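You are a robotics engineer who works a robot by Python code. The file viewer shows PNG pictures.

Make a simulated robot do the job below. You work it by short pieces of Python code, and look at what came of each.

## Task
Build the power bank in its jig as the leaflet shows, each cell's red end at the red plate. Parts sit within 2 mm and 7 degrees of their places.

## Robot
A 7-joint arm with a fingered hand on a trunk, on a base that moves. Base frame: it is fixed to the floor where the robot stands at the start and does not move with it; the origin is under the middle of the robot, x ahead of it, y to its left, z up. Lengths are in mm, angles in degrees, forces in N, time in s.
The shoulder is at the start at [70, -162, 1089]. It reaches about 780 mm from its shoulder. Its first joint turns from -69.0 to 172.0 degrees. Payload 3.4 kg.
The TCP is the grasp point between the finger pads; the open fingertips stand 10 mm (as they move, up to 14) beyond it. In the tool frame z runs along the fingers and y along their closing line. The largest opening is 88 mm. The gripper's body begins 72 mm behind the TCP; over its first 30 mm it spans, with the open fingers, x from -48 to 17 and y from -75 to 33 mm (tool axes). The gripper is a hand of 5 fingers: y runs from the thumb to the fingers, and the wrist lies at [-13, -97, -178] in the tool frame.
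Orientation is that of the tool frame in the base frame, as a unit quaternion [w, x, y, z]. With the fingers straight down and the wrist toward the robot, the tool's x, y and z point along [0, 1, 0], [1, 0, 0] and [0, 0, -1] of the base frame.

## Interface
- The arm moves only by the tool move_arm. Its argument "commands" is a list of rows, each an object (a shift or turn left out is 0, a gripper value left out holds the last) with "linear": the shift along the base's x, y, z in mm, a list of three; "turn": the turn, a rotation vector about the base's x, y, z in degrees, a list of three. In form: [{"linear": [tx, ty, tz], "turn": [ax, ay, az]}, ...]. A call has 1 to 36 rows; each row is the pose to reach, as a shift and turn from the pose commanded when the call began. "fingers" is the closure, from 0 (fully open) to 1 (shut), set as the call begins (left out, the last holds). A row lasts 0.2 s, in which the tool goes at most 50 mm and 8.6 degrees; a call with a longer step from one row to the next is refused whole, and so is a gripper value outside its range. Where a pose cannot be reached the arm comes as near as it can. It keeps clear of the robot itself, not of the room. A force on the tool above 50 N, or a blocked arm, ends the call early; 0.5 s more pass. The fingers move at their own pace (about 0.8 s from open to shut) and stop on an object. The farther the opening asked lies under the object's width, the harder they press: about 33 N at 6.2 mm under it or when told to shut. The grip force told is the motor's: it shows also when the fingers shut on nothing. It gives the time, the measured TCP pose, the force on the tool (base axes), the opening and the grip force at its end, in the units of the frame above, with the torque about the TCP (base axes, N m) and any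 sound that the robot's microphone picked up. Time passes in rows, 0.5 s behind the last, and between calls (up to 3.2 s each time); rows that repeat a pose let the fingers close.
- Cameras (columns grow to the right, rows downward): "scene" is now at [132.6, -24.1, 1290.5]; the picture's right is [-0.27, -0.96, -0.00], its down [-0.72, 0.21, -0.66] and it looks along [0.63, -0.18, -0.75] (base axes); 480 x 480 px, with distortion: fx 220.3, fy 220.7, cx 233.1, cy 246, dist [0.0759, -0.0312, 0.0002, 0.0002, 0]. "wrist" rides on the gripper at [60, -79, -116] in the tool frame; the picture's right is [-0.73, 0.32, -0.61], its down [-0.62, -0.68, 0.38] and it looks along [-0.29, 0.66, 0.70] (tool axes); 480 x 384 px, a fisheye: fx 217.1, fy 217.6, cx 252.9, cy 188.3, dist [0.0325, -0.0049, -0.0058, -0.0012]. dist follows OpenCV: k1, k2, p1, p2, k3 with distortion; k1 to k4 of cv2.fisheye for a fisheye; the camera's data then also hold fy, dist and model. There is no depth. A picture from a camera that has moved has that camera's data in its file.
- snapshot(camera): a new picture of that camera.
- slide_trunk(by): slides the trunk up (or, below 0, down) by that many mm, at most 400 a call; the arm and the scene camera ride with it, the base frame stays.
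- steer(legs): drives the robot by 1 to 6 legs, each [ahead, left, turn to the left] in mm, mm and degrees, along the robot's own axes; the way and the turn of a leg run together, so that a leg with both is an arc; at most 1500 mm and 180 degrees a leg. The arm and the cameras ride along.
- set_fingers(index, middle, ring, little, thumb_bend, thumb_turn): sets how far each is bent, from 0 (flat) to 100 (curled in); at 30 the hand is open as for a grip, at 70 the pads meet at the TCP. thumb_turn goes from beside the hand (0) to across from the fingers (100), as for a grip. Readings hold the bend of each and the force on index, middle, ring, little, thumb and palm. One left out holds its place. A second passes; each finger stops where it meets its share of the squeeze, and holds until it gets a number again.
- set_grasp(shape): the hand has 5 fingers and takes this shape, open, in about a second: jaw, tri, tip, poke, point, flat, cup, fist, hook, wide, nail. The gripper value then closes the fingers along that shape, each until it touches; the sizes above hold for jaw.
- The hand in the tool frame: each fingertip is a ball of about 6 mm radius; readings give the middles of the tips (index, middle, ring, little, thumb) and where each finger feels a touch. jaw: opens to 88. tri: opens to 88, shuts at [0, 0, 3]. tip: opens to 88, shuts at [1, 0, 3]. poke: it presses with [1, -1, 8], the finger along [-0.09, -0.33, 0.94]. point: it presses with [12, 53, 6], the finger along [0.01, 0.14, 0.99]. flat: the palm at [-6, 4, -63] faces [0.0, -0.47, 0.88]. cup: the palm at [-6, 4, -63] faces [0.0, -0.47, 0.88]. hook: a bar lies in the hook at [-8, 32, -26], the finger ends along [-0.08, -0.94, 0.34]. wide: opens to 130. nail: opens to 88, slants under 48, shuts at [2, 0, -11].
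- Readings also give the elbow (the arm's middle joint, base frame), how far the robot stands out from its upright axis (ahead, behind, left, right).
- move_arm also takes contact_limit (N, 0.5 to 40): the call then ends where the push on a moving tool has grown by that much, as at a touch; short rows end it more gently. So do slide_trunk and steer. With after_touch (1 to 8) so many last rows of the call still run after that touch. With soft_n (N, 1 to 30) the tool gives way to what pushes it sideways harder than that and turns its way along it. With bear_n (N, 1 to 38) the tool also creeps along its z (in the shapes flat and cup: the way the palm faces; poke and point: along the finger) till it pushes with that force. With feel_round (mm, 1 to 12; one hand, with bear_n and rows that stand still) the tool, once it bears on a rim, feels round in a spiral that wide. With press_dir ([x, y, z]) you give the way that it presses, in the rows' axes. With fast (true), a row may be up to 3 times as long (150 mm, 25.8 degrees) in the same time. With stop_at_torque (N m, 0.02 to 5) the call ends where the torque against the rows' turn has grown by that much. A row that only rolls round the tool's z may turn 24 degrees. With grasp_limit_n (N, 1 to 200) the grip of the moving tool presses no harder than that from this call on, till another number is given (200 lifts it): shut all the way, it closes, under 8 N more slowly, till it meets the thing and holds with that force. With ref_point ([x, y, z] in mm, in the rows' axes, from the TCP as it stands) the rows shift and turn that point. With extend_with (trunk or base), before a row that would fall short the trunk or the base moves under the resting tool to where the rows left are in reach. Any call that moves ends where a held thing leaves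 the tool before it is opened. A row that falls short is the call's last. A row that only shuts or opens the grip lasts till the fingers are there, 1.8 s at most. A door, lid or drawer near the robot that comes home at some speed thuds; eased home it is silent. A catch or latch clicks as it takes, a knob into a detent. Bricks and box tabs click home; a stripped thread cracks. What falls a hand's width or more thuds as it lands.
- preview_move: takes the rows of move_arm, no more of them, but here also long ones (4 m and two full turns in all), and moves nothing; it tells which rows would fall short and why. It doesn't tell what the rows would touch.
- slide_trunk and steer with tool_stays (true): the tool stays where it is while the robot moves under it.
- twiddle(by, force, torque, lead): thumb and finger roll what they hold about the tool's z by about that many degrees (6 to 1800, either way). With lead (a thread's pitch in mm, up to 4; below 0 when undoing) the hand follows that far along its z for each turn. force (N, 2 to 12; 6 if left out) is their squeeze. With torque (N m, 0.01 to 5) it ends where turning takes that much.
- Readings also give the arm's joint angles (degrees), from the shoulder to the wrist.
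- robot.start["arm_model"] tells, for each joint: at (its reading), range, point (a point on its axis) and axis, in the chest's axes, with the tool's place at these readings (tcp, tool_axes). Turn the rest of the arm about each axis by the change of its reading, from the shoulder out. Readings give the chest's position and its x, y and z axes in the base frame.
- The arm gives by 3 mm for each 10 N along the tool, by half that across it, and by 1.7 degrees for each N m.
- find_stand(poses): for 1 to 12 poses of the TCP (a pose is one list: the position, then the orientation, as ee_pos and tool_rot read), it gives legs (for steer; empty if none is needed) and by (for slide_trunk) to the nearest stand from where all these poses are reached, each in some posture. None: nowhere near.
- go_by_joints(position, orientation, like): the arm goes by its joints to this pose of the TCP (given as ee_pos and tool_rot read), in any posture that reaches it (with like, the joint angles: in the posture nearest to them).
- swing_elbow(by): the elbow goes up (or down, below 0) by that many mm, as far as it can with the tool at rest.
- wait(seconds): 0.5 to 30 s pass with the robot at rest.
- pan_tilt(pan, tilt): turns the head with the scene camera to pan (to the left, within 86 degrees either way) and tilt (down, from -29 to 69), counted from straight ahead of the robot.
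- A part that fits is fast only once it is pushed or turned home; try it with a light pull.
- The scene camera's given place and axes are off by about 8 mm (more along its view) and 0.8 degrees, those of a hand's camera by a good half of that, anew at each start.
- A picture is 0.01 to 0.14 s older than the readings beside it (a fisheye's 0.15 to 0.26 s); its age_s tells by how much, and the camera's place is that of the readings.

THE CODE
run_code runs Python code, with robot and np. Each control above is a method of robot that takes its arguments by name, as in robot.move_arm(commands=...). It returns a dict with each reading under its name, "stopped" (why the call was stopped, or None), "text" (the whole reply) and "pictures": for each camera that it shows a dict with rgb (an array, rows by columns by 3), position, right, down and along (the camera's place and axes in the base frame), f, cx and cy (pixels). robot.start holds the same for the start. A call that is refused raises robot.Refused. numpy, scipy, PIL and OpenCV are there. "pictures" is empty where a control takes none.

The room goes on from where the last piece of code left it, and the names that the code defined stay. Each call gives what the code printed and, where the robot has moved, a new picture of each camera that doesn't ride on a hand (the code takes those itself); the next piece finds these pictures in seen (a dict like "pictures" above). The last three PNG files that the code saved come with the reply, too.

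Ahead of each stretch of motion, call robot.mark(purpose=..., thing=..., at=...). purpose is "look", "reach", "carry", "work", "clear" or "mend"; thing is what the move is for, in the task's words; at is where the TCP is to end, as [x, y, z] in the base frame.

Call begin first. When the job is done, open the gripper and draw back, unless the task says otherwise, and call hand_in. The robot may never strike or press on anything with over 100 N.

Request:
begin()

```text
The code runs in /workdir/runs/start0.
time: 0.0
ee_pos: [404.7, 112.0, 1027.2]
tool_rot: [-0.001, 0.708, 0.706, 0.001]
wrist_force: [0.4, -0.3, 0.3]
ft_torque: [0.03, -0.04, -0.01]
finger_gap: 87.5
gripper_force: 0.1
shape: jaw
bend: [30.0, 30.0, 30.0, 30.0, 30.0, 97.0]
finger forces: [0.1, 0.0, 0.1, 0.0, 0.1, 0.1]
fingertips: [[4.9, 49.0, 2.2], [-8.3, 50.3, 2.8], [-23.4, 50.5, 0.5], [-36.0, 47.5, -16.7], [0.6, -50.1, 0.8]]
joint angles: [126.9, 3.8, -99.9, 110.9, 86.3, -80.8, 107.5]
elbow: [317.2, -153.7, 1269.5]
trunk travel left (down, up): [-575.0, 365.0]
robot x, y, heading: [0.5, 2.8, 0.1]
stands out: [469.0, 261.0, 261.0, 261.0]
chest position: [1.3, -1.5, 1088.6]
chest axes: [[1.0, 0.0, -0.0007], [0.0, 1.0, 0.0006], [0.0007, -0.0006, 1.0]]
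head pan, tilt: [-15.9, 48.8]
at 0 s; pictures: scene
```

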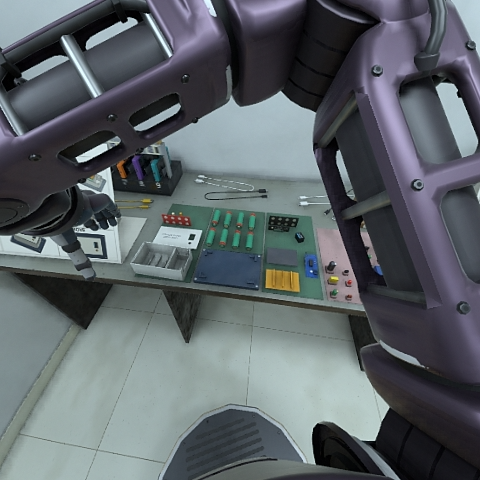

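```python
from PIL import Image
import cv2
print(robot.start.keys())
print(robot.start['arm_model'])
def save(img,name,s=1,box=None):
    im=Image.fromarray(img)
    if box: im=im.crop(box)
    if s!=1: im=im.resize((int(im.width*s),int(im.height*s)),Image.BICUBIC)
    im.save(name)
r=robot.snapshot(camera='scene')
print(r['text'])
sc=r['pictures']['scene']
print({k:v for k,v in sc.items() if k!='rgb'})
save(sc['rgb'],'a.png',4,(100,160,380,330))
r=robot.snapshot(camera='wrist')
w=r['pictures']['wrist']
print({k:v for k,v in w.items() if k!='rgb'})
save(w['rgb'],'b.png',2)
```

```text
dict_keys(['stopped', 'text', 'time', 'ee_pos', 'tool_rot', 'wrist_force', 'ft_torque', 'finger_gap', 'gripper_force', 'shape', 'bend', 'finger forces', 'fingertips', 'joint angles', 'elbow', 'trunk travel left (down, up)', 'robot x, y, heading', 'stands out', 'chest position', 'chest axes', 'head pan, tilt', 'pictures', 'arm_model'])
{'at': [126.91, 3.83, -99.88, 110.88, 86.32, -80.79, 107.46], 'range': [[-66.0, 170.0], [-23.0, 147.0], [-147.0, 147.0], [2.0, 144.0], [-164.0, 164.0], [-81.0, 81.0], [-172.0, 172.0]], 'point': [[69.3, -94.5, 0.1], [69.3, -161.0, 0.1], [143.2, -167.2, 55.7], [320.1, -153.5, 182.6], [331.3, -66.6, 172.1], [306.7, 100.6, 117.9], [339.9, 100.6, 74.0]], 'axis': [[0.0, -1.0, 0.0006], [0.6011, -0.0005, -0.7992], [0.7974, -0.0665, 0.5997], [-0.583, 0.1717, 0.7941], [-0.1386, 0.9421, -0.3054], [0.7615, 0.2986, 0.5753], [0.6028, 0.0, -0.7979]], 'slides': [False, False, False, False, False, False, False], 'tcp': [403.8, 113.3, -59.8], 'tool_axes': [[0.0012, 1.0, 0.0008], [1.0, -0.0012, 0.0013], [0.0013, 0.0008, -1.0]]}
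taken
{'position': array([ 132.6,  -24.1, 1290.5]), 'right': array([-2.745e-01, -9.616e-01, -4.000e-04]), 'down': array([-0.7241,  0.207 , -0.6579]), 'along': array([ 0.6327, -0.1803, -0.7531]), 'f': 220.3, 'cx': 233.1, 'cy': 246.0, 'fy': 220.7, 'dist': array([ 0.0759, -0.0312,  0.0002,  0.0002,  0.    ]), 'model': 'radial', 'age_s': 0.136}
{'position': array([ 326.6,  171.4, 1145.6]), 'right': array([ 0.3231, -0.7281,  0.6045]), 'down': array([-0.6836, -0.6213, -0.383 ]), 'along': array([ 0.6544, -0.2896, -0.6985]), 'f': 217.1, 'cx': 252.9, 'cy': 188.3, 'fy': 217.6, 'dist': array([ 0.0325, -0.0049, -0.0058, -0.0012]), 'model': 'fisheye', 'age_s': 0.196}
at 0 s; pictures: a.png, b.png
```

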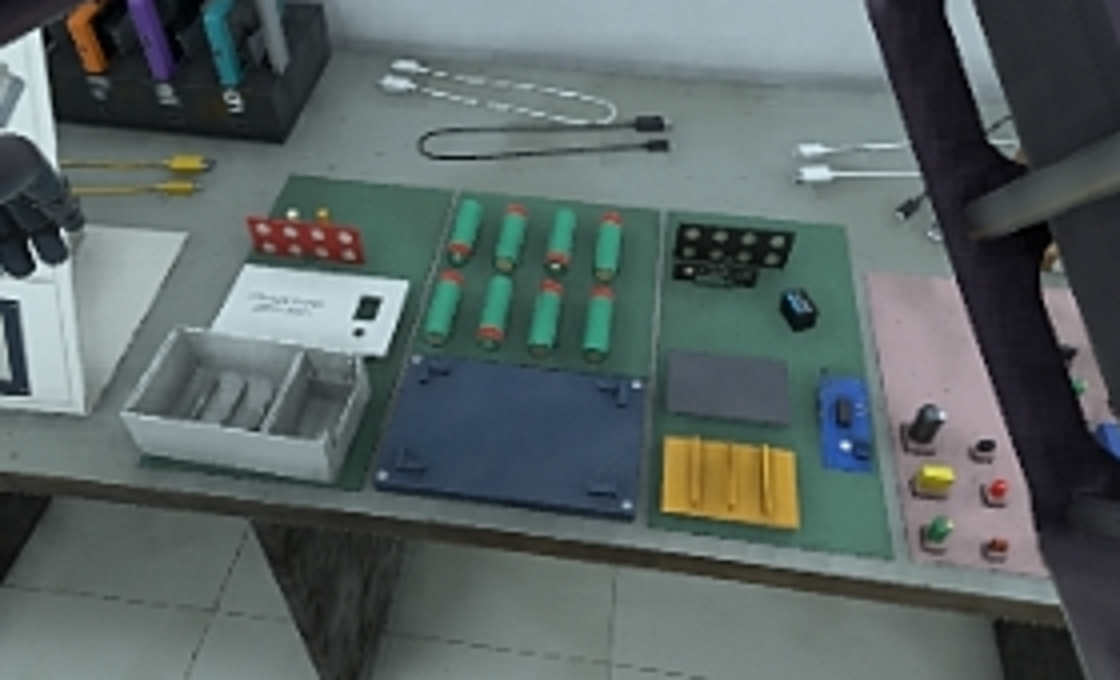

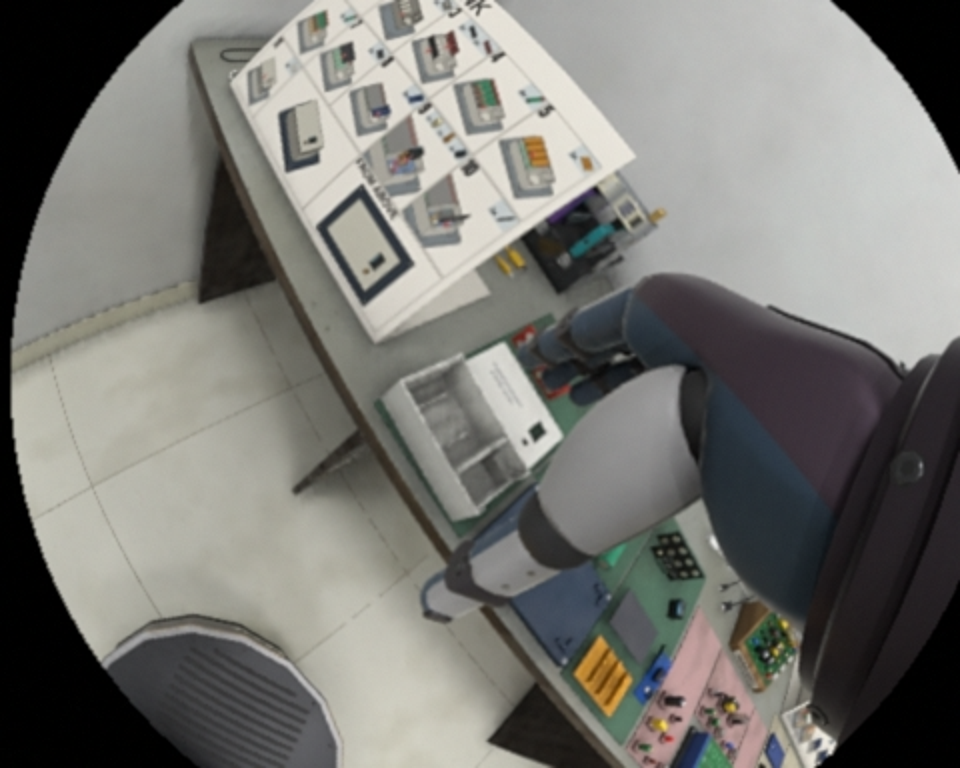

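```python
from scipy.spatial.transform import Rotation as Rot
def camR(c): return np.array([c['right'],c['down'],c['along']])
def proj(c,P):
    P=np.atleast_2d(np.array(P,float))
    q=(P-c['position'])@camR(c).T
    d=c['dist']
    if c['model']=='fisheye':
        rr=np.hypot(q[:,0],q[:,1]); th=np.arctan2(rr,q[:,2])
        td=th*(1+d[0]*th**2+d[1]*th**4+d[2]*th**6+d[3]*th**8)
        s=td/np.maximum(rr,1e-9); x=q[:,0]*s; y=q[:,1]*s
    else:
        x0=q[:,0]/q[:,2]; y0=q[:,1]/q[:,2]; r2=x0*x0+y0*y0
        k=1+d[0]*r2+d[1]*r2*r2+d[4]*r2**3
        x=x0*k+2*d[2]*x0*y0+d[3]*(r2+2*x0*x0); y=y0*k+d[2]*(r2+2*y0*y0)+2*d[3]*x0*y0
    return np.stack([c['f']*x+c['cx'],c['fy']*y+c['cy']],1)
def ray(c,uv):
    uv=np.atleast_2d(np.array(uv,float))
    x=(uv[:,0]-c['cx'])/c['f']; y=(uv[:,1]-c['cy'])/c['fy']; d=c['dist']
    if c['model']=='fisheye':
        td=np.hypot(x,y); th=td.copy()
        for i in range(30): th=td/(1+d[0]*th**2+d[1]*th**4+d[2]*th**6+d[3]*th**8)
        s=np.sin(th)/np.maximum(td,1e-9); q=np.stack([x*s,y*s,np.cos(th)],1)
    else:
        x0=x.copy();y0=y.copy()
        for i in range(30):
            r2=x0*x0+y0*y0;k=1+d[0]*r2+d[1]*r2*r2+d[4]*r2**3
            x0=(x-(2*d[2]*x0*y0+d[3]*(r2+2*x0*x0)))/k; y0=(y-(d[2]*(r2+2*y0*y0)+2*d[3]*x0*y0))/k
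        q=np.stack([x0,y0,np.ones_like(x0)],1); q/=np.linalg.norm(q,axis=1)[:,None]
    return q@np.linalg.inv(camR(c)).T
def onz(c,uv,z):
    d=ray(c,uv); t=(z-c['position'][2])/d[:,2]
    return c['position']+d*t[:,None]
def tri(obs):
    A=np.zeros((3,3));b=np.zeros(3)
    L=[]
    for c,uv in obs:
        d=ray(c,uv)[0]; d/=np.linalg.norm(d); M=np.eye(3)-np.outer(d,d); A+=M;b+=M@c['position'];L.append((M,c['position']))
    p=np.linalg.solve(A,b)
    return p,[round(float(np.linalg.norm(M@(p-o))),2) for M,o in L]
def remap(c,P):
    sh=P.shape[:2]; uv=proj(c,P.reshape(-1,3)).reshape(sh+(2,)).astype(np.float32)
    return cv2.remap(c['rgb'],uv[...,0],uv[...,1],cv2.INTER_CUBIC)
def view(c,uv,fov=50,n=900,up=(0,0,1)):
    a=ray(c,uv)[0]; a/=np.linalg.norm(a); r_=np.cross(a,up); r_/=np.linalg.norm(r_); d=np.cross(a,r_)
    t=np.tan(np.radians(fov/2)); g=np.linspace(-t,t,n); X,Y=np.meshgrid(g,g)
    P=c['position']+100*(a+X[...,None]*r_+Y[...,None]*d)
    return remap(c,P)
w0=w; sc0=sc
save(view(w,(210,70),75,1100),'a.png')
# triangulate
def S(u,v): return (100+u/4-0.375,160+v/4-0.375)
def W(u,v): return (u/2-0.25,v/2-0.25)
print(tri([(sc,S(85,413)),(w,W(377,342))]))
print(tri([(sc,S(188,233)),(w,W(490,292))]))
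print(tri([(sc,S(367,307)),(w,W(535,432))]))
print(tri([(sc,S(800,528)),(w,W(612,716))]))
print(tri([(sc,S(662,512)),(w,W(574,671))]))
print(tri([(sc,S(122,412)),(w,W(384,392))]))
```

```text
(array([566.69855804, 166.4099174 , 807.41862308]), [2.46, 2.46])
(array([739.36970752,  97.62502441, 801.87353702]), [0.72, 0.72])
(array([610.32220982, -29.09378638, 806.24520674]), [0.69, 0.69])
(array([ 355.15044326, -258.38727379,  804.50091478]), [2.29, 2.29])
(array([ 390.96031305, -182.48223849,  799.32043568]), [2.22, 2.22])
(array([517.93751819, 133.16365454, 842.62760848]), [7.38, 7.38])
at 0 s; pictures: a.png
```

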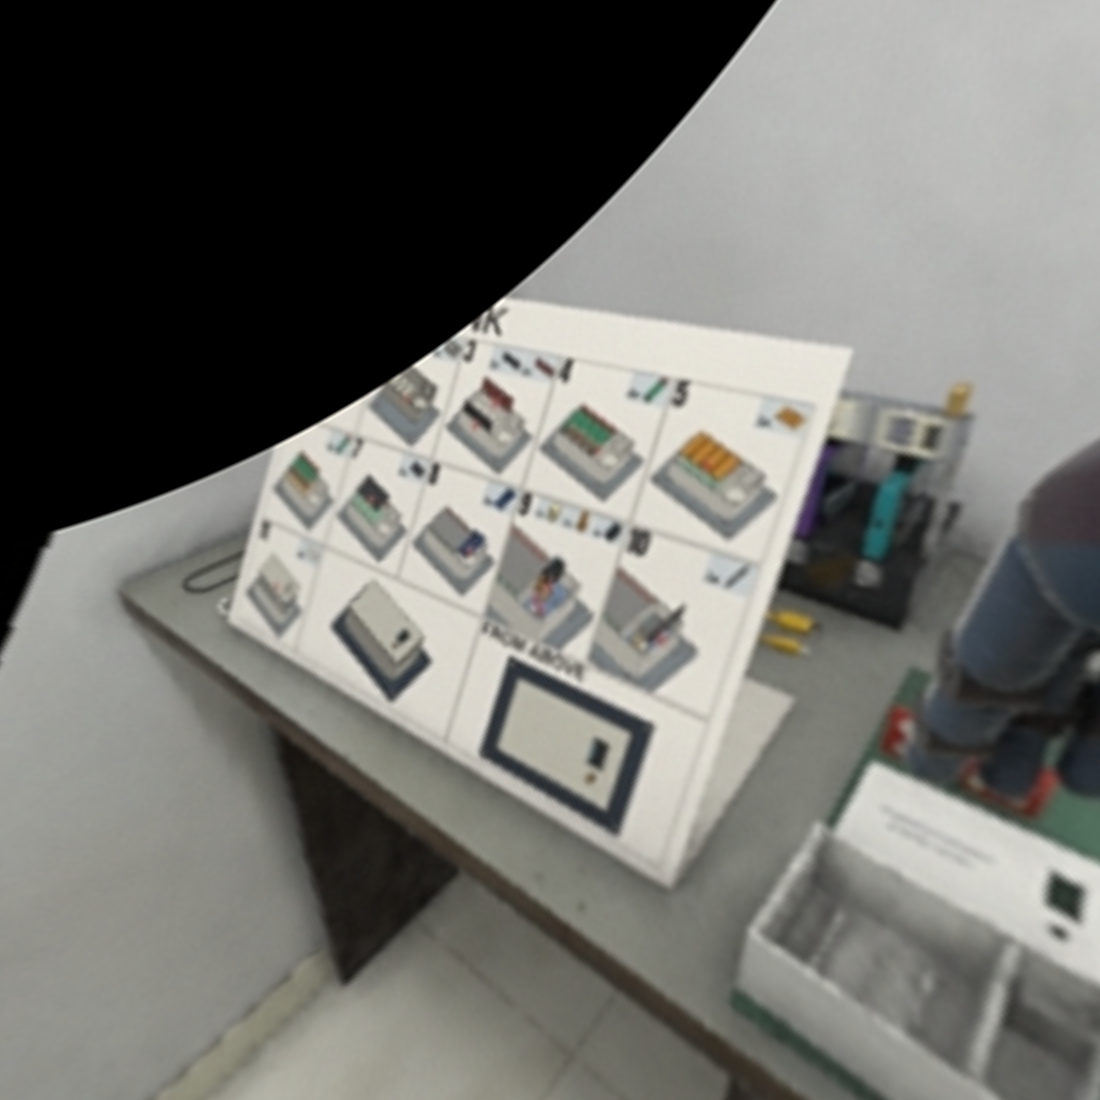

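```python
e=onz(sc,[S(0,475),S(1060,605)],800); print(e)
e=onz(sc,[S(375,487),S(634,518),S(646,380),S(410,357)],806); print(e)
d=e[1]-e[0]; print(np.degrees(np.arctan2(d[1],d[0])))
e=onz(sc,[S(140,465),S(892,556)],802); print(e)
d=e[1]-e[0]; print(np.degrees(np.arctan2(d[1],d[0])))
e=onz(sc,[(0,266),(364,311)],800); print(e)
d=e[1]-e[0]; print(np.degrees(np.arctan2(d[1],d[0])))
# leaflet plane
pa=onz(w,W(377,342),803)[0]; pb=onz(w,W(231,82),803)[0]; print(pa,pb,np.linalg.norm(pa-pb))
save(sc['rgb'],'a.png',2)
```

```text
[[ 533.00289182  218.24356815  800.        ]
 [ 271.0848022  -378.3715541   800.        ]]
[[ 452.45221207   -9.76013957  806.        ]
 [ 385.91111128 -160.90170344  806.        ]
 [ 486.93037829 -207.22583694  806.        ]
 [ 553.6329824   -51.20187577  806.        ]]
-113.76182021800922
[[ 514.42141124  133.37164534  802.        ]
 [ 322.44359961 -302.08589463  802.        ]]
-113.79098393895138
[[ 646.42203875  467.63024911  800.        ]
 [ 271.18865241 -376.81810766  800.        ]]
-113.95812645954351
[572.74262639 165.51537981 803.        ] [725.61774283 539.59253687 803.        ] 404.10954042279366
at 0 s; pictures: a.png
```

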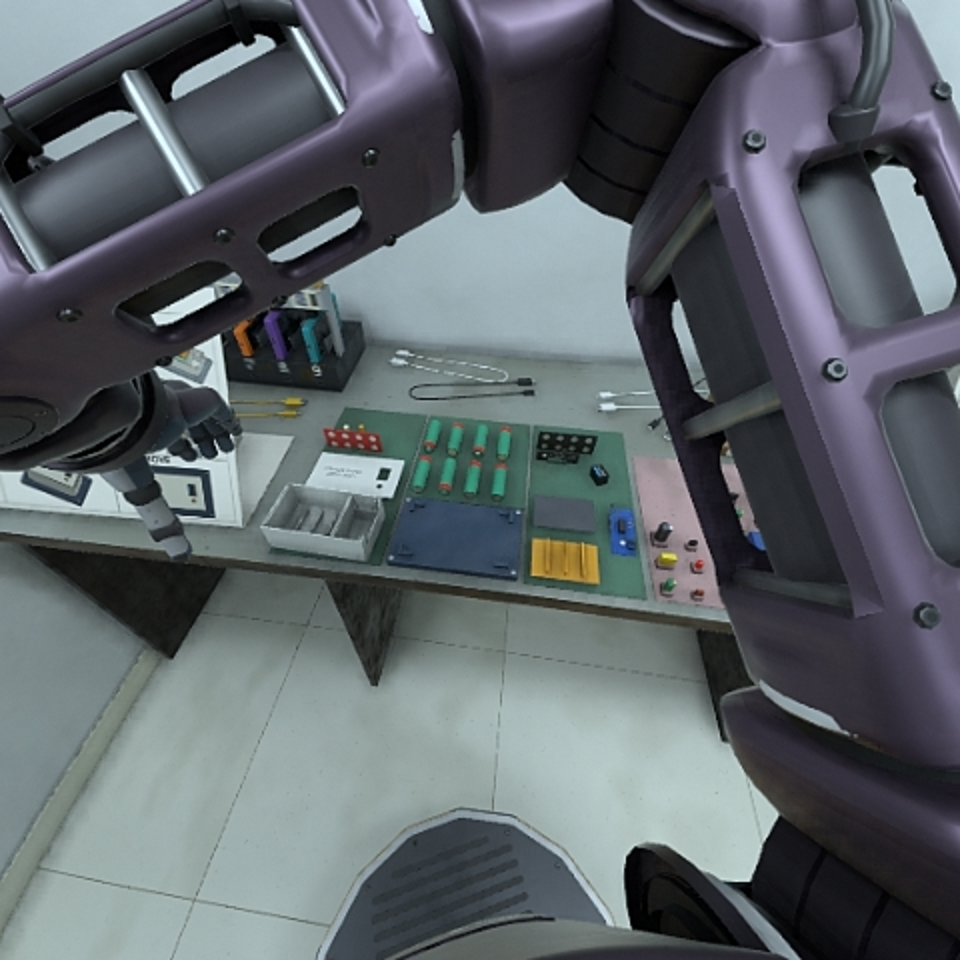

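```python
from PIL import ImageDraw
ANG=-113.8
U=np.array([np.cos(np.radians(ANG)),np.sin(np.radians(ANG)),0]); V=np.array([-U[1],U[0],0]); Z=np.array([0,0,1.])
O=np.array([470.,-107.,0])
TM=np.stack([U,V,Z],1)
def B(p): return O+np.array(p,float)@TM.T
def T(p): return (np.array(p,float)-O)@TM
def ortho(c,u0,u1,v0,v1,z,s=2,grid=20,name=None,enh=1.0):
    us=u0+(np.arange(int((u1-u0)*s))+.5)/s; vs=v1-(np.arange(int((v1-v0)*s))+.5)/s
    X,Y=np.meshgrid(us,vs); P=B(np.stack([X,Y,np.full_like(X,z)],-1))
    im=remap(c,P)
    if enh!=1: im=(255*(im/255.)**(1/enh)).astype(np.uint8)
    im=Image.fromarray(im)
    if grid:
        d=ImageDraw.Draw(im)
        for u in np.arange(np.ceil(u0/grid)*grid,u1,grid):
            d.text(((u-u0)*s+2,0),str(int(u)),fill=(255,255,0))
            for v in np.arange(np.ceil(v0/grid)*grid,v1,grid):
                x,y=(u-u0)*s,(v1-v)*s; d.line([x-2,y,x+2,y],fill=(255,0,255)); d.line([x,y-2,x,y+2],fill=(255,0,255))
        for v in np.arange(np.ceil(v0/grid)*grid,v1,grid): d.text((0,(v1-v)*s-5),str(int(v)),fill=(255,255,0))
    if name: im.save(name)
    return im
ortho(sc,-300,300,-100,280,802,2.2,20,'a.png')
ortho(w,-300,300,-100,280,802,2.2,20,'b.png')
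print(T(pa),T(pb),T([0,0,0]),T([70,-162,1089]),T(robot.start['ee_pos']))
print(tri([(sc,(111,168)),(w,W(634,157))]))
```

```text
[-290.80188501  -15.96694039  803.        ] [-694.75943055  -27.04945183  803.        ] [  91.76560483 -473.2103906     0.        ] [ 211.74090027 -343.78887584 1089.        ] [-174.02465941 -148.12328621 1027.2       ]
(array([ 630.96787588,  113.81081964, 1053.96799637]), [18.74, 18.74])
at 0 s; pictures: a.png, b.png
```

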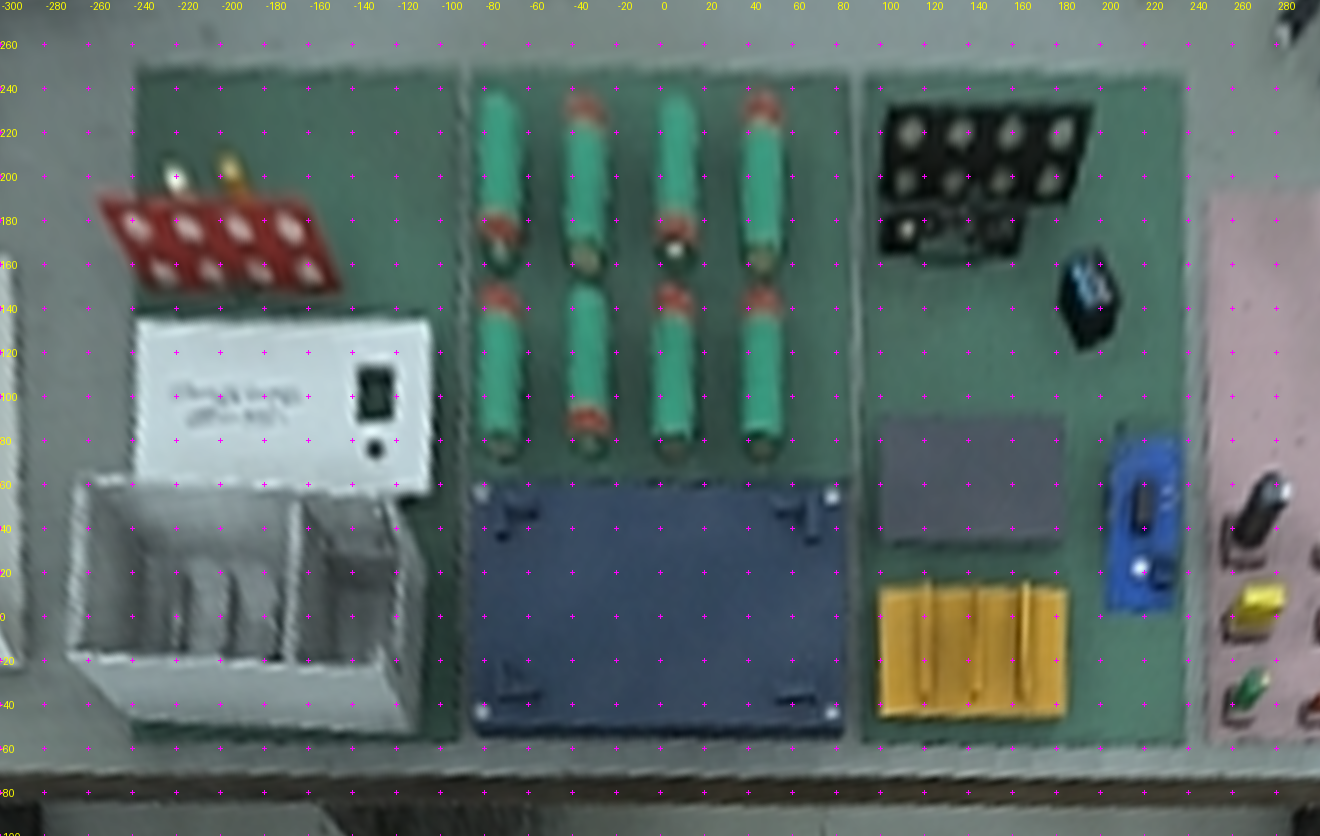

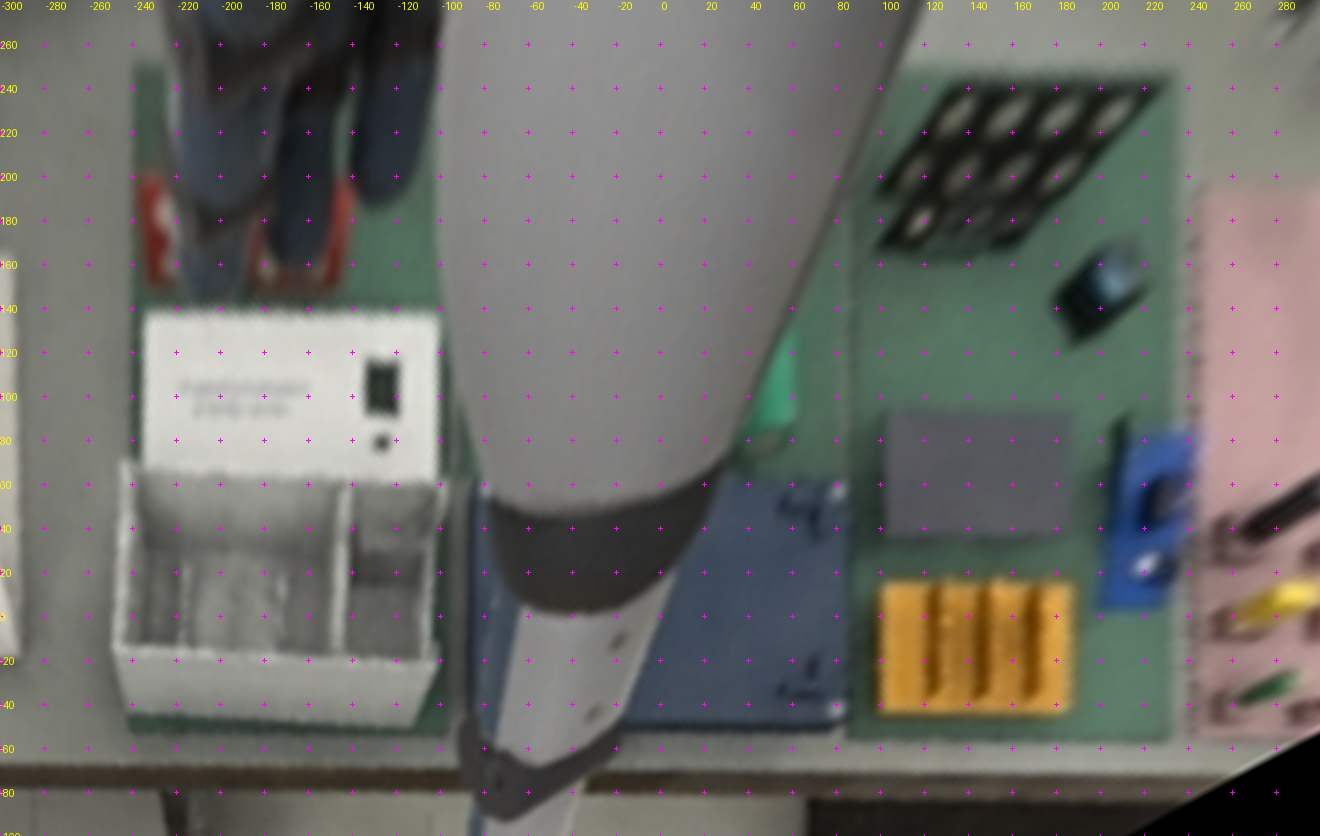

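```python
def onplane(c,uv,p0,n):
    d=ray(c,uv); t=((p0-c['position'])@n)/(d@n); return c['position']+d*t[:,None]
pt=onplane(w,W(634,157),pa,U)[0]; print(T(pt))
pt2=onplane(sc,(111,168),pa,U)[0]; print(T(pt2))
LUp=(pt-pa); LH=np.linalg.norm(LUp); LUp/=LH; print(LH,LUp@TM)
LU=(pa-pb)/np.linalg.norm(pa-pb)
def leaf(c,x0=-420,x1=10,y0=-10,y1=310,s=3,name=None):
    xs=x0+(np.arange(int((x1-x0)*s))+.5)/s; ys=y1-(np.arange(int((y1-y0)*s))+.5)/s
    X,Y=np.meshgrid(xs,ys); P=pa+X[...,None]*LU+Y[...,None]*LUp
    im=Image.fromarray(remap(c,P))
    if name: im.save(name)
    return im
leaf(w,name='a.png')
```

```text
[-290.80188501  107.11515728 1057.0204607 ]
[-290.80188501  101.14513002 1011.1289726 ]
282.26866142484386 [-6.39127287e-17  4.36045918e-01  8.99924417e-01]
at 0 s; pictures: a.png
```

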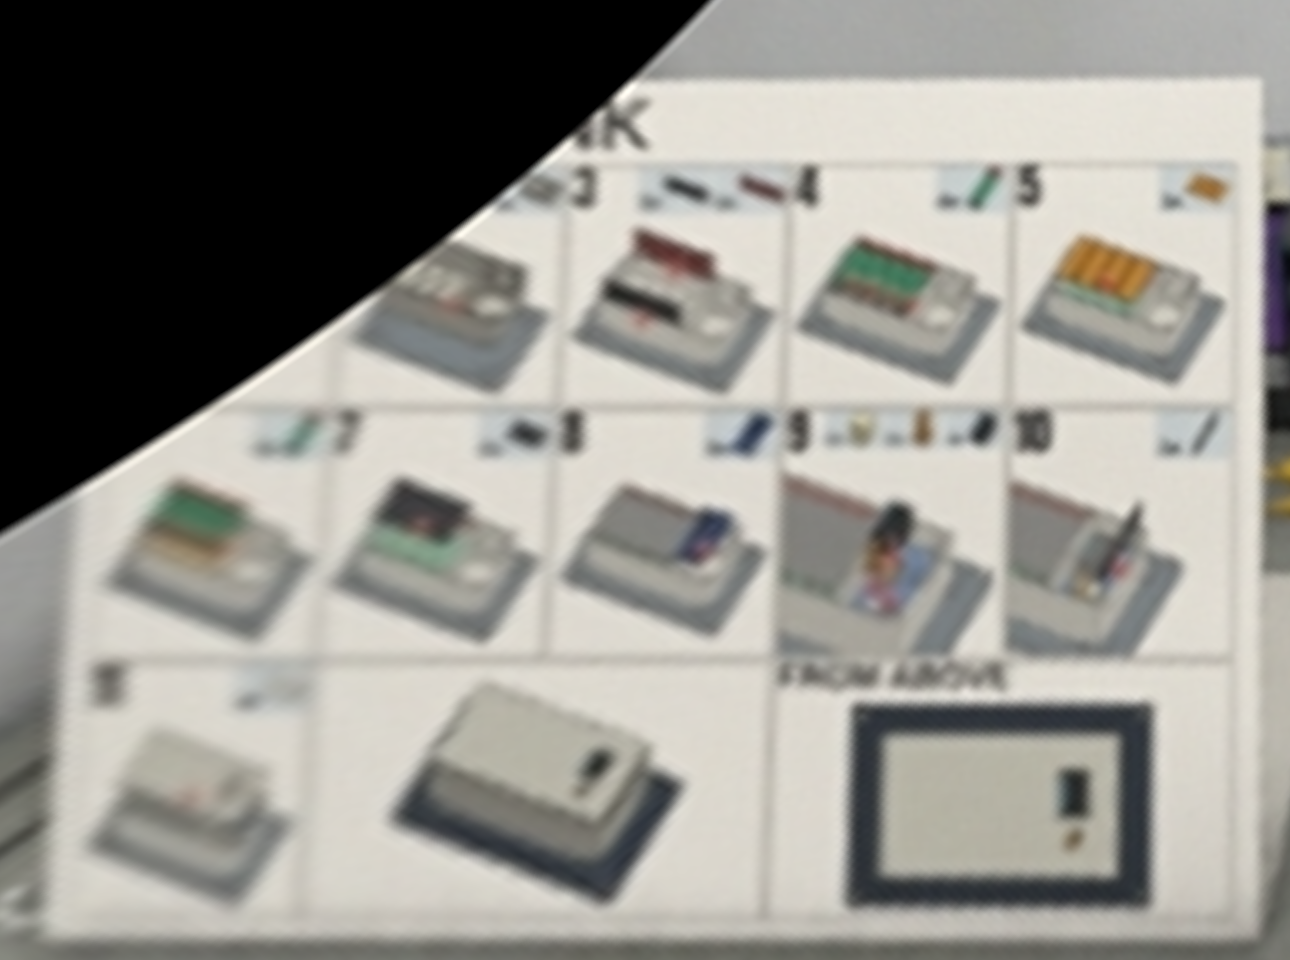

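```python
from scipy.optimize import least_squares
AM=robot.start['arm_model']
JP=np.array(AM['point']); JA=np.array(AM['axis']); JA/=np.linalg.norm(JA,axis=1)[:,None]; Q0=np.array(AM['at']); JR=np.array(AM['range'])
TCP0=np.array(AM['tcp']); RT0=np.array(AM['tool_axes']).T
def fk(q,chest=np.array([1.3,-1.5,1088.6])):
    R=np.eye(3); t=np.zeros(3); pts=[]
    for i in range(7):
        pts.append(R@JP[i]+t+chest)
        Ri=Rot.from_rotvec(JA[i]*np.radians(q[i]-Q0[i])).as_matrix()
        t=R@(JP[i]-Ri@JP[i])+t; R=R@Ri
    return R@TCP0+t+chest, R@RT0, np.array(pts)
R0=np.array([[0,1,0],[1,0,0],[0,0,-1.]]).T
def Rt(yaw,pitch=0,roll=0):
    # yaw in table frame (0: tool y along V); pitch about tool x, roll about tool y
    return Rot.from_euler('z',yaw-23.8,degrees=True).as_matrix()@R0@Rot.from_euler('XY',[pitch,roll],degrees=True).as_matrix()
def q2R(q): return Rot.from_quat([q[1],q[2],q[3],q[0]]).as_matrix()
def R2q(R):
    q=Rot.from_matrix(R).as_quat(); return [float(q[3]),float(q[0]),float(q[1]),float(q[2])]
def ik(p,R,dz=0,q0=None,n=6,ch=None):
    chest=np.array([1.3,-1.5,1088.6+dz]) if ch is None else ch; best=None; rng=np.random.default_rng(0)
    mid=JR.mean(1); half=(JR[:,1]-JR[:,0])/2
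    for k in range(n):
        s=np.clip((Q0 if q0 is None else q0),JR[:,0]+1,JR[:,1]-1) if k==0 else rng.uniform(JR[:,0]*.8,JR[:,1]*.8)
        s=np.clip(s,JR[:,0]+1,JR[:,1]-1)
        def f(q):
            a,b,_=fk(q,chest); return np.r_[a-p,200*Rot.from_matrix(b@R.T).as_rotvec(),1.5*((q-mid)/half)**3]
        o=least_squares(f,s,bounds=(JR[:,0],JR[:,1]),max_nfev=60)
        if best is None or o.cost<best.cost: best=o
    return best.x.round(0),round(float(np.linalg.norm(best.fun[:6])),1)
import time
t0=time.time()
for dz in (0,150,280):
    print('dz',dz)
    for (u,v,yaw) in [(-180,-10,0),(-20,0,0),(-20,0,90),(-20,0,-90),(-75,200,90),(-75,200,-90),(-195,150,0),(140,-15,0),(215,40,90),(140,190,0)]:
        print((u,v,yaw),ik(B([u,v,820]),Rt(yaw),dz,n=3))
print(time.time()-t0)
```

```text
dz 0
(-180, -10, 0) (array([ 103.,   -4., -127.,   86.,   70.,  -70.,  122.]), 0.0)
(-20, 0, 0) (array([ 109.,   23., -134.,  119.,   54.,  -71.,  132.]), 0.0)
(-20, 0, 90) (array([ 73.,  50., -85., 106.,  86., -49., -14.]), 0.0)
(-20, 0, -90) (array([ 110.,   -2., -147.,   80.,  125.,  -80.,  170.]), 0.0)
(-75, 200, 90) (array([  83.,   10., -114.,   12.,  -30.,   63.,  103.]), 15.4)
(-75, 200, -90) (array([ 88., -16., 147.,  17.,   3.,  81., -55.]), 62.5)
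(-195, 150, 0) (array([ 82.,  -8., -96.,  29.,  55., -65.,  72.]), 0.0)
(140, -15, 0) (array([  99.,   65., -125.,  139.,   35.,  -80.,  111.]), 0.0)
(215, 40, 90) (array([ 66.,  81., -81.,  98., -62.,  55., 117.]), 0.0)
(140, 190, 0) (array([ 83.,  55., -98.,  88.,  50., -60.,  71.]), 0.0)
dz 150
(-180, -10, 0) (array([  72.,   -3., -116.,   67.,   43.,  -72.,  116.]), 0.0)
(-20, 0, 0) (array([  75.,   25., -121.,  101.,   30.,  -75.,  126.]), 0.0)
(-20, 0, 90) (array([ 47.,  41., -74.,  88.,  77., -42., -30.]), 0.0)
(-20, 0, -90) (array([  83.,   -3., -142.,   59.,  108.,  -80.,  171.]), 0.0)
(-75, 200, 90) (array([  69.,    9., -117.,   12.,  -22.,   45.,   92.]), 46.6)
(-75, 200, -90) (array([ 64., -14.,  38.,  12., 109.,  76., -54.]), 89.2)
(-195, 150, 0) (array([ 63., -13., -83.,  12.,  32., -45.,  74.]), 29.5)
(140, -15, 0) (array([ 40.,  59., -85., 119.,   9., -75., 102.]), 0.0)
(215, 40, 90) (array([ 45.,  68., -79.,  80., -57.,  42.,  97.]), 0.0)
(140, 190, 0) (array([ 52.,  45., -74.,  69.,  33., -49.,  68.]), 0.0)
dz 280
(-180, -10, 0) (array([ 44., -20., -81.,  12.,   5., -46.,  97.]), 6.8)
(-20, 0, 0) (array([ 29.,  19., -70.,  72.,  -3., -65.,  92.]), 0.0)
(-20, 0, 90) (array([ 39.,  27., -74.,  56.,  95., -32., -63.]), 0.0)
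(-20, 0, -90) (array([ 53., -20., 129.,  12.,  13.,  71., -36.]), 16.6)
(-75, 200, 90) (array([  58.,    7., -118.,   12.,  -12.,   30.,   79.]), 97.8)
(-75, 200, -90) (array([ 60., -14., 116.,  12.,  30.,  53., -47.]), 133.8)
(-195, 150, 0) (array([ 53., -10., -96.,  12.,  27., -31.,  91.]), 87.5)
(140, -15, 0) (array([ 15.,  43., -63.,  91.,  -6., -58.,  94.]), 0.1)
(215, 40, 90) (array([ 35.,  46., -73.,  43., -46.,  47.,  71.]), 0.0)
(140, 190, 0) (array([ 48.,  18., -86.,  12.,  55., -16.,  49.]), 2.7)
9.738497495651245
at 0 s; pictures: none, as the robot has not moved
```

```python
print('support',T(onz(sc,[(188,343),(85,329),(363,371),(200,296)],0)))
print('base',T(onz(sc,[(235,405),(160,478),(305,462)],250)))
def skew(a): return np.array([[0,-a[2],a[1]],[a[2],0,-a[0]],[-a[1],a[0],0]])
KS=[skew(a) for a in JA]
def fkb(Q):
    n=len(Q); R=np.tile(np.eye(3),(n,1,1)); t=np.zeros((n,3)); P=[];A=[]
    for i in range(7):
        P.append(R@JP[i]+t); A.append(R@JA[i])
        th=np.radians(Q[:,i]-Q0[i])[:,None,None]
        Ri=np.eye(3)+np.sin(th)*KS[i]+(1-np.cos(th))*(KS[i]@KS[i])
        t=np.einsum('nij,nj->ni',R,JP[i]-Ri@JP[i])+t; R=R@Ri
    return R@TCP0+t,R@RT0,np.stack(P,1),np.stack(A,1)
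def ikb(P,Rs,Q,margin=5,it=60):
    lo=JR[:,0]+margin;hi=JR[:,1]-margin; lo=lo.copy(); lo[3]=20
    Q=np.clip(Q,lo,hi)
    for k in range(it):
        p,R,Pj,A=fkb(Q)
        e=np.concatenate([P-p,200*Rot.from_matrix(Rs@R.transpose(0,2,1)).as_rotvec()],1)
        J=np.concatenate([np.cross(A,p[:,None]-Pj),200*A],2).transpose(0,2,1)
        for _ in range(2):
            dq=np.einsum('nji,nj->ni',J,np.linalg.solve(J@J.transpose(0,2,1)+200*np.eye(6),e[...,None])[...,0])
            m=((Q<=lo)&(dq<0))|((Q>=hi)&(dq>0)); J=J*(~m)[:,None,:]
        dq=np.degrees(dq); dq*=np.minimum(1,15/np.maximum(np.abs(dq).max(1,keepdims=True),1e-9))
        Q=np.clip(Q+dq,lo,hi)
    return Q,np.linalg.norm(e,axis=1)
poses=[(-180,-10,830,0),(-20,0,830,0),(-20,0,900,0),(-50,0,830,90),(15,0,830,90),(-50,0,900,90),(-75,200,810,90),(45,200,810,90),(-75,200,810,-90),(5,200,810,-90),(-35,110,810,-90),(-35,110,900,-90),(-35,110,900,-45),(-195,150,840,0),(-210,185,810,0),(140,-15,805,0),(140,-15,805,90),(215,40,805,90),(140,190,840,0),(190,135,810,90),(55,0,850,90),(-170,95,805,0)]
seeds=np.array([[70,20,-110,90,40,-70,120],[60,40,-80,90,70,-45,-20],[90,0,-135,70,110,-75,160],[60,50,-80,80,-50,50,100],[40,20,-20,80,-60,-60,100]],float)
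res=[]
t0=time.time()
stands=[(bu,bv,h,dz) for bu in (-250,-175,-100,-25) for bv in (-380,-320,-270) for h in (-20,0,23.8) for dz in (0,80,160,240)]
PP=[];RR=[];QQ=[]
for bu,bv,h,dz in stands:
    Rb=Rot.from_euler('z',h-23.8,degrees=True).as_matrix(); c=B([bu,bv,1088.6+dz])
    for u,v,z,y in poses:
        for s in seeds: PP.append(Rb.T@(B([u,v,z])-c)); RR.append(Rb.T@Rt(y)); QQ.append(s)
Qs,E=ikb(np.array(PP),np.array(RR),np.array(QQ))
E=E.reshape(len(stands),len(poses),len(seeds)).min(2)
order=np.argsort(np.minimum(E,30).sum(1))
for i in order[:25]: print(stands[i],round(E[i].sum(),1),[(poses[j],round(E[i,j])) for j in range(len(poses)) if E[i,j]>1])
print(time.time()-t0)
```

```text
support [[-245.08439281   32.55755793    0.        ]
 [-847.36126101   36.07398567    0.        ]
 [ 674.50009193   30.77292384    0.        ]
 [-247.87850767  320.94755207    0.        ]]
base [[  51.52527896 -229.79547352  250.        ]
 [-161.5384952  -446.15440152  250.        ]
 [ 299.7945106  -345.42387883  250.        ]]
(-175, -270, 23.8, 240) 12.3 [((-35, 110, 900, -90), 11), ((-35, 110, 900, -45), 1)]
(-100, -320, 23.8, 240) 13.4 [((-35, 110, 900, -45), 13)]
(-175, -320, 23.8, 240) 14.0 [((190, 135, 810, 90), 14)]
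(-100, -270, 23.8, 240) 15.4 [((-35, 110, 900, -45), 15)]
(-25, -320, 23.8, 240) 19.1 [((-75, 200, 810, -90), 3), ((-35, 110, 900, -45), 16)]
(-25, -270, 23.8, 240) 31.0 [((-35, 110, 900, -45), 31)]
(-25, -380, 23.8, 160) 32.1 [((-20, 0, 900, 0), 20), ((-75, 200, 810, -90), 3), ((-35, 110, 900, -90), 8)]
(-100, -380, 23.8, 240) 41.4 [((-75, 200, 810, 90), 4), ((45, 200, 810, 90), 13), ((-75, 200, 810, -90), 12), ((190, 135, 810, 90), 13)]
(-100, -380, 23.8, 160) 48.8 [((-20, 0, 900, 0), 25), ((-35, 110, 900, -90), 13), ((-35, 110, 900, -45), 11)]
(-175, -320, -20, 80) 49.6 [((-180, -10, 830, 0), 2), ((-20, 0, 900, 0), 21), ((-75, 200, 810, -90), 24), ((190, 135, 810, 90), 3)]
(-175, -380, 0, 80) 50.5 [((-20, 0, 900, 0), 20), ((45, 200, 810, 90), 3), ((-75, 200, 810, -90), 10), ((-35, 110, 900, -90), 8), ((190, 135, 810, 90), 9)]
(-25, -380, 23.8, 240) 55.8 [((-75, 200, 810, 90), 7), ((45, 200, 810, 90), 5), ((-75, 200, 810, -90), 33), ((5, 200, 810, -90), 11)]
(-25, -320, 23.8, 160) 64.1 [((-180, -10, 830, 0), 3), ((-20, 0, 900, 0), 39), ((-75, 200, 810, -90), 2), ((-35, 110, 900, -90), 1), ((-35, 110, 900, -45), 18)]
(-100, -380, 0, 80) 55.9 [((-20, 0, 900, 0), 12), ((-75, 200, 810, -90), 24), ((5, 200, 810, -90), 9), ((-35, 110, 810, -90), 3), ((-35, 110, 900, -90), 7)]
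(-250, -270, -20, 160) 57.5 [((-20, 0, 900, 0), 10), ((45, 200, 810, 90), 7), ((-35, 110, 810, -90), 7), ((-35, 110, 900, -90), 9), ((190, 135, 810, 90), 23)]
(-250, -270, 23.8, 240) 57.6 [((-35, 110, 900, -90), 13), ((215, 40, 805, 90), 16), ((190, 135, 810, 90), 29)]
(-175, -270, 0, 240) 71.5 [((-35, 110, 810, -90), 28), ((-35, 110, 900, -90), 42), ((190, 135, 810, 90), 1)]
(-100, -320, 0, 240) 60.4 [((-75, 200, 810, 90), 4), ((45, 200, 810, 90), 7), ((-75, 200, 810, -90), 22), ((5, 200, 810, -90), 3), ((-35, 110, 810, -90), 5), ((-35, 110, 900, -90), 19)]
(-175, -270, -20, 160) 64.2 [((-20, 0, 900, 0), 20), ((-75, 200, 810, -90), 14), ((-35, 110, 810, -90), 14), ((-35, 110, 900, -90), 16)]
(-250, -320, -20, 80) 65.1 [((-20, 0, 900, 0), 13), ((45, 200, 810, 90), 16), ((215, 40, 805, 90), 5), ((190, 135, 810, 90), 31)]
(-175, -380, 23.8, 160) 65.4 [((-20, 0, 900, 0), 20), ((-35, 110, 900, -90), 22), ((-35, 110, 900, -45), 12), ((190, 135, 810, 90), 11)]
(-175, -320, 0, 160) 66.5 [((-20, 0, 900, 0), 26), ((-35, 110, 810, -90), 18), ((-35, 110, 900, -90), 20), ((-35, 110, 900, -45), 3)]
(-250, -320, 0, 160) 67.4 [((-20, 0, 900, 0), 12), ((45, 200, 810, 90), 6), ((-35, 110, 810, -90), 9), ((-35, 110, 900, -90), 12), ((-35, 110, 900, -45), 1), ((215, 40, 805, 90), 2), ((190, 135, 810, 90), 25)]
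(-100, -380, 0, 160) 67.6 [((-75, 200, 810, 90), 11), ((45, 200, 810, 90), 14), ((-75, 200, 810, -90), 30), ((5, 200, 810, -90), 8), ((-35, 110, 900, -90), 3), ((190, 135, 810, 90), 2)]
(-100, -320, 0, 160) 68.6 [((-20, 0, 900, 0), 21), ((-75, 200, 810, -90), 10), ((-35, 110, 810, -90), 18), ((-35, 110, 900, -90), 21)]
10.64966630935669
at 0 s; pictures: none, as the robot has not moved
```

```python
poses=[(-180,-10,830,0),(-20,0,830,0),(-20,0,900,0),(-50,0,830,90),(15,0,830,90),(-50,0,900,90),(-75,200,810,90),(45,200,810,90),(-75,200,810,-90),(5,200,810,-90),(-35,110,810,-90),(-35,110,870,-90),(-35,110,880,-45),(-195,150,840,0),(-210,185,810,0),(140,-15,805,0),(140,-15,805,90),(215,40,805,90),(140,190,840,0),(190,135,810,90),(55,0,850,90),(-170,95,805,0),(-300,-60,880,-30)]
seeds=np.array([[70,20,-110,90,40,-70,120],[60,40,-80,90,70,-45,-20],[70,0,-135,70,90,-75,160],[60,50,-80,80,-50,50,100],[30,20,-70,70,0,-65,90]],float)
t0=time.time()
stands=[(bu,bv,h,dz) for bu in (-130,-70,-10,50) for bv in (-350,-310,-270) for h in (23.8,40,55) for dz in (180,220,260,300)]
PP=[];RR=[];QQ=[]
for bu,bv,h,dz in stands:
    Rb=Rot.from_euler('z',h-23.8,degrees=True).as_matrix(); c=B([bu,bv,1088.6+dz])
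    for u,v,z,y in poses:
        for s in seeds: PP.append(Rb.T@(B([u,v,z])-c)); RR.append(Rb.T@Rt(y)); QQ.append(s)
Qs,E=ikb(np.array(PP),np.array(RR),np.array(QQ),margin=6)
E4=E.reshape(len(stands),len(poses),len(seeds)); Q4=Qs.reshape(len(stands),len(poses),len(seeds),7)
E=E4.min(2)
order=np.argsort(np.minimum(E,30).sum(1))
for i in order[:25]: print(stands[i],round(E[i].sum(),1),[(poses[j],round(E[i,j])) for j in range(len(poses)) if E[i,j]>1])
i=order[0]
for j in range(len(poses)): print(poses[j],[Q4[i,j,k].round().astype(int).tolist() for k in range(5) if E4[i,j,k]<1][:3])
```

```text
(50, -350, 55, 260) 5.1 [((-75, 200, 810, -90), 2), ((-300, -60, 880, -30), 3)]
(50, -310, 55, 300) 9.4 [((-75, 200, 810, -90), 4), ((-300, -60, 880, -30), 5)]
(50, -270, 55, 300) 16.8 [((-35, 110, 880, -45), 3), ((-300, -60, 880, -30), 14)]
(50, -310, 55, 260) 19.3 [((-35, 110, 880, -45), 7), ((-300, -60, 880, -30), 12)]
(50, -350, 55, 220) 19.3 [((-35, 110, 880, -45), 11), ((-300, -60, 880, -30), 8)]
(50, -350, 55, 300) 21.8 [((-75, 200, 810, -90), 22)]
(-10, -350, 40, 260) 26.2 [((-75, 200, 810, -90), 4), ((-35, 110, 880, -45), 12), ((-300, -60, 880, -30), 10)]
(-10, -310, 40, 300) 26.6 [((-75, 200, 810, -90), 5), ((-300, -60, 880, -30), 20)]
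(-10, -310, 55, 300) 29.5 [((-300, -60, 880, -30), 30)]
(-130, -270, 23.8, 260) 42.0 [((-300, -60, 880, -30), 42)]
(-70, -270, 55, 300) 56.5 [((-300, -60, 880, -30), 56)]
(-10, -350, 55, 260) 33.4 [((-300, -60, 880, -30), 33)]
(-70, -270, 23.8, 300) 54.7 [((-300, -60, 880, -30), 55)]
(-70, -270, 40, 300) 45.4 [((-300, -60, 880, -30), 45)]
(-130, -270, 40, 260) 47.4 [((-300, -60, 880, -30), 47)]
(-70, -350, 40, 260) 30.6 [((-300, -60, 880, -30), 31)]
(-130, -310, 23.8, 260) 42.1 [((-300, -60, 880, -30), 42)]
(-10, -350, 55, 300) 30.7 [((-75, 200, 810, -90), 5), ((190, 135, 810, 90), 6), ((-300, -60, 880, -30), 20)]
(-70, -310, 40, 300) 36.4 [((190, 135, 810, 90), 1), ((-300, -60, 880, -30), 35)]
(-10, -350, 40, 220) 31.7 [((-35, 110, 880, -45), 19), ((-300, -60, 880, -30), 13)]
(-130, -270, 23.8, 300) 36.5 [((190, 135, 810, 90), 4), ((-300, -60, 880, -30), 32)]
(-130, -310, 40, 260) 50.2 [((190, 135, 810, 90), 5), ((-300, -60, 880, -30), 45)]
(-70, -310, 40, 260) 47.8 [((-35, 110, 880, -45), 6), ((-300, -60, 880, -30), 42)]
(-70, -310, 23.8, 260) 51.8 [((-35, 110, 880, -45), 7), ((-300, -60, 880, -30), 45)]
(-10, -270, 40, 300) 44.1 [((-35, 110, 880, -45), 7), ((-300, -60, 880, -30), 37)]
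(-180, -10, 830, 0) [[-7, -6, -11, 94, -41, -75, 71], [-7, -7, -9, 94, -42, -73, 69]]
(-20, 0, 830, 0) [[-28, 22, -16, 113, -27, -75, 86], [-28, 21, -16, 113, -27, -75, 86], [-28, 22, -16, 113, -27, -75, 86]]
(-20, 0, 900, 0) [[-32, -1, 3, 130, -28, -75, 54], [-32, -1, 3, 130, -28, -75, 54], [-32, 0, 3, 130, -28, -75, 54]]
(-50, 0, 830, 90) [[53, 62, -130, 105, -45, -29, 114], [-2, 64, -58, 105, 2, -17, 45], [58, 60, -138, 105, -47, -32, 119]]
(15, 0, 830, 90) [[48, 69, -132, 106, -62, -31, 125], [-23, 67, -43, 106, -15, -10, 57], [52, 67, -138, 106, -62, -33, 127]]
(-50, 0, 900, 90) [[68, 72, -138, 121, -30, -29, 97], [7, 76, -66, 121, 1, -23, 54], [70, 71, -140, 121, -31, -29, 99]]
(-75, 200, 810, 90) [[36, 56, -87, 53, -17, 24, 77], [22, 53, -57, 53, 129, -30, -85], [26, 55, -65, 53, -43, 28, 91]]
(45, 200, 810, 90) [[6, 62, -51, 53, -27, 35, 71], [0, 60, -38, 53, 140, -37, -103], [14, 64, -66, 53, -12, 33, 63]]
(-75, 200, 810, -90) []
(5, 200, 810, -90) [[52, 43, -109, 48, 81, -73, 162], [61, 39, -134, 48, 100, -63, 162], [63, 37, -141, 48, -74, 61, -19]]
(-35, 110, 810, -90) [[67, 34, -141, 69, -83, 61, 4]]
(-35, 110, 870, -90) [[78, 41, -141, 84, -87, 67, 10]]
(-35, 110, 880, -45) [[77, 45, -141, 103, -125, 74, 0]]
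(-195, 150, 840, 0) [[61, 36, -115, 76, 32, -64, 132], [26, 33, -52, 76, 4, -75, 98], [73, 28, -141, 76, 42, -55, 146]]
(-210, 185, 810, 0) [[57, 30, -114, 56, 36, -53, 124], [29, 25, -46, 56, 1, -63, 92], [66, 24, -139, 56, 48, -45, 136]]
(140, -15, 805, 0) [[-22, 61, -65, 109, -27, -75, 147], [-28, 59, -56, 109, -28, -73, 143], [-22, 61, -65, 109, -27, -75, 147]]
(140, -15, 805, 90) [[34, 68, -141, 94, -85, -48, 146], [-56, 51, -6, 94, -40, 14, 62], [34, 68, -141, 94, -85, -49, 146]]
(215, 40, 805, 90) [[-30, 73, -59, 75, 46, 38, 0], [-16, 75, -79, 75, 56, 42, -5]]
(140, 190, 840, 0) [[50, 77, -130, 94, -10, -46, 159], [-12, 77, -55, 94, -6, -43, 138], [57, 75, -139, 94, -10, -46, 163]]
(190, 135, 810, 90) [[16, 72, -109, 58, 49, 48, 16], [-3, 73, -80, 58, 33, 43, 23], [-36, 48, 11, 58, -57, 51, 68]]
(55, 0, 850, 90) [[49, 76, -136, 109, -71, -32, 129], [-41, 71, -28, 109, -41, -7, 82], [50, 75, -138, 109, -71, -32, 129]]
(-170, 95, 805, 0) [[55, 34, -117, 80, 25, -69, 142], [10, 24, -36, 80, -12, -75, 93], [67, 26, -141, 80, 36, -61, 156]]
(-300, -60, 880, -30) []
at 0 s; pictures: none, as the robot has not moved
```

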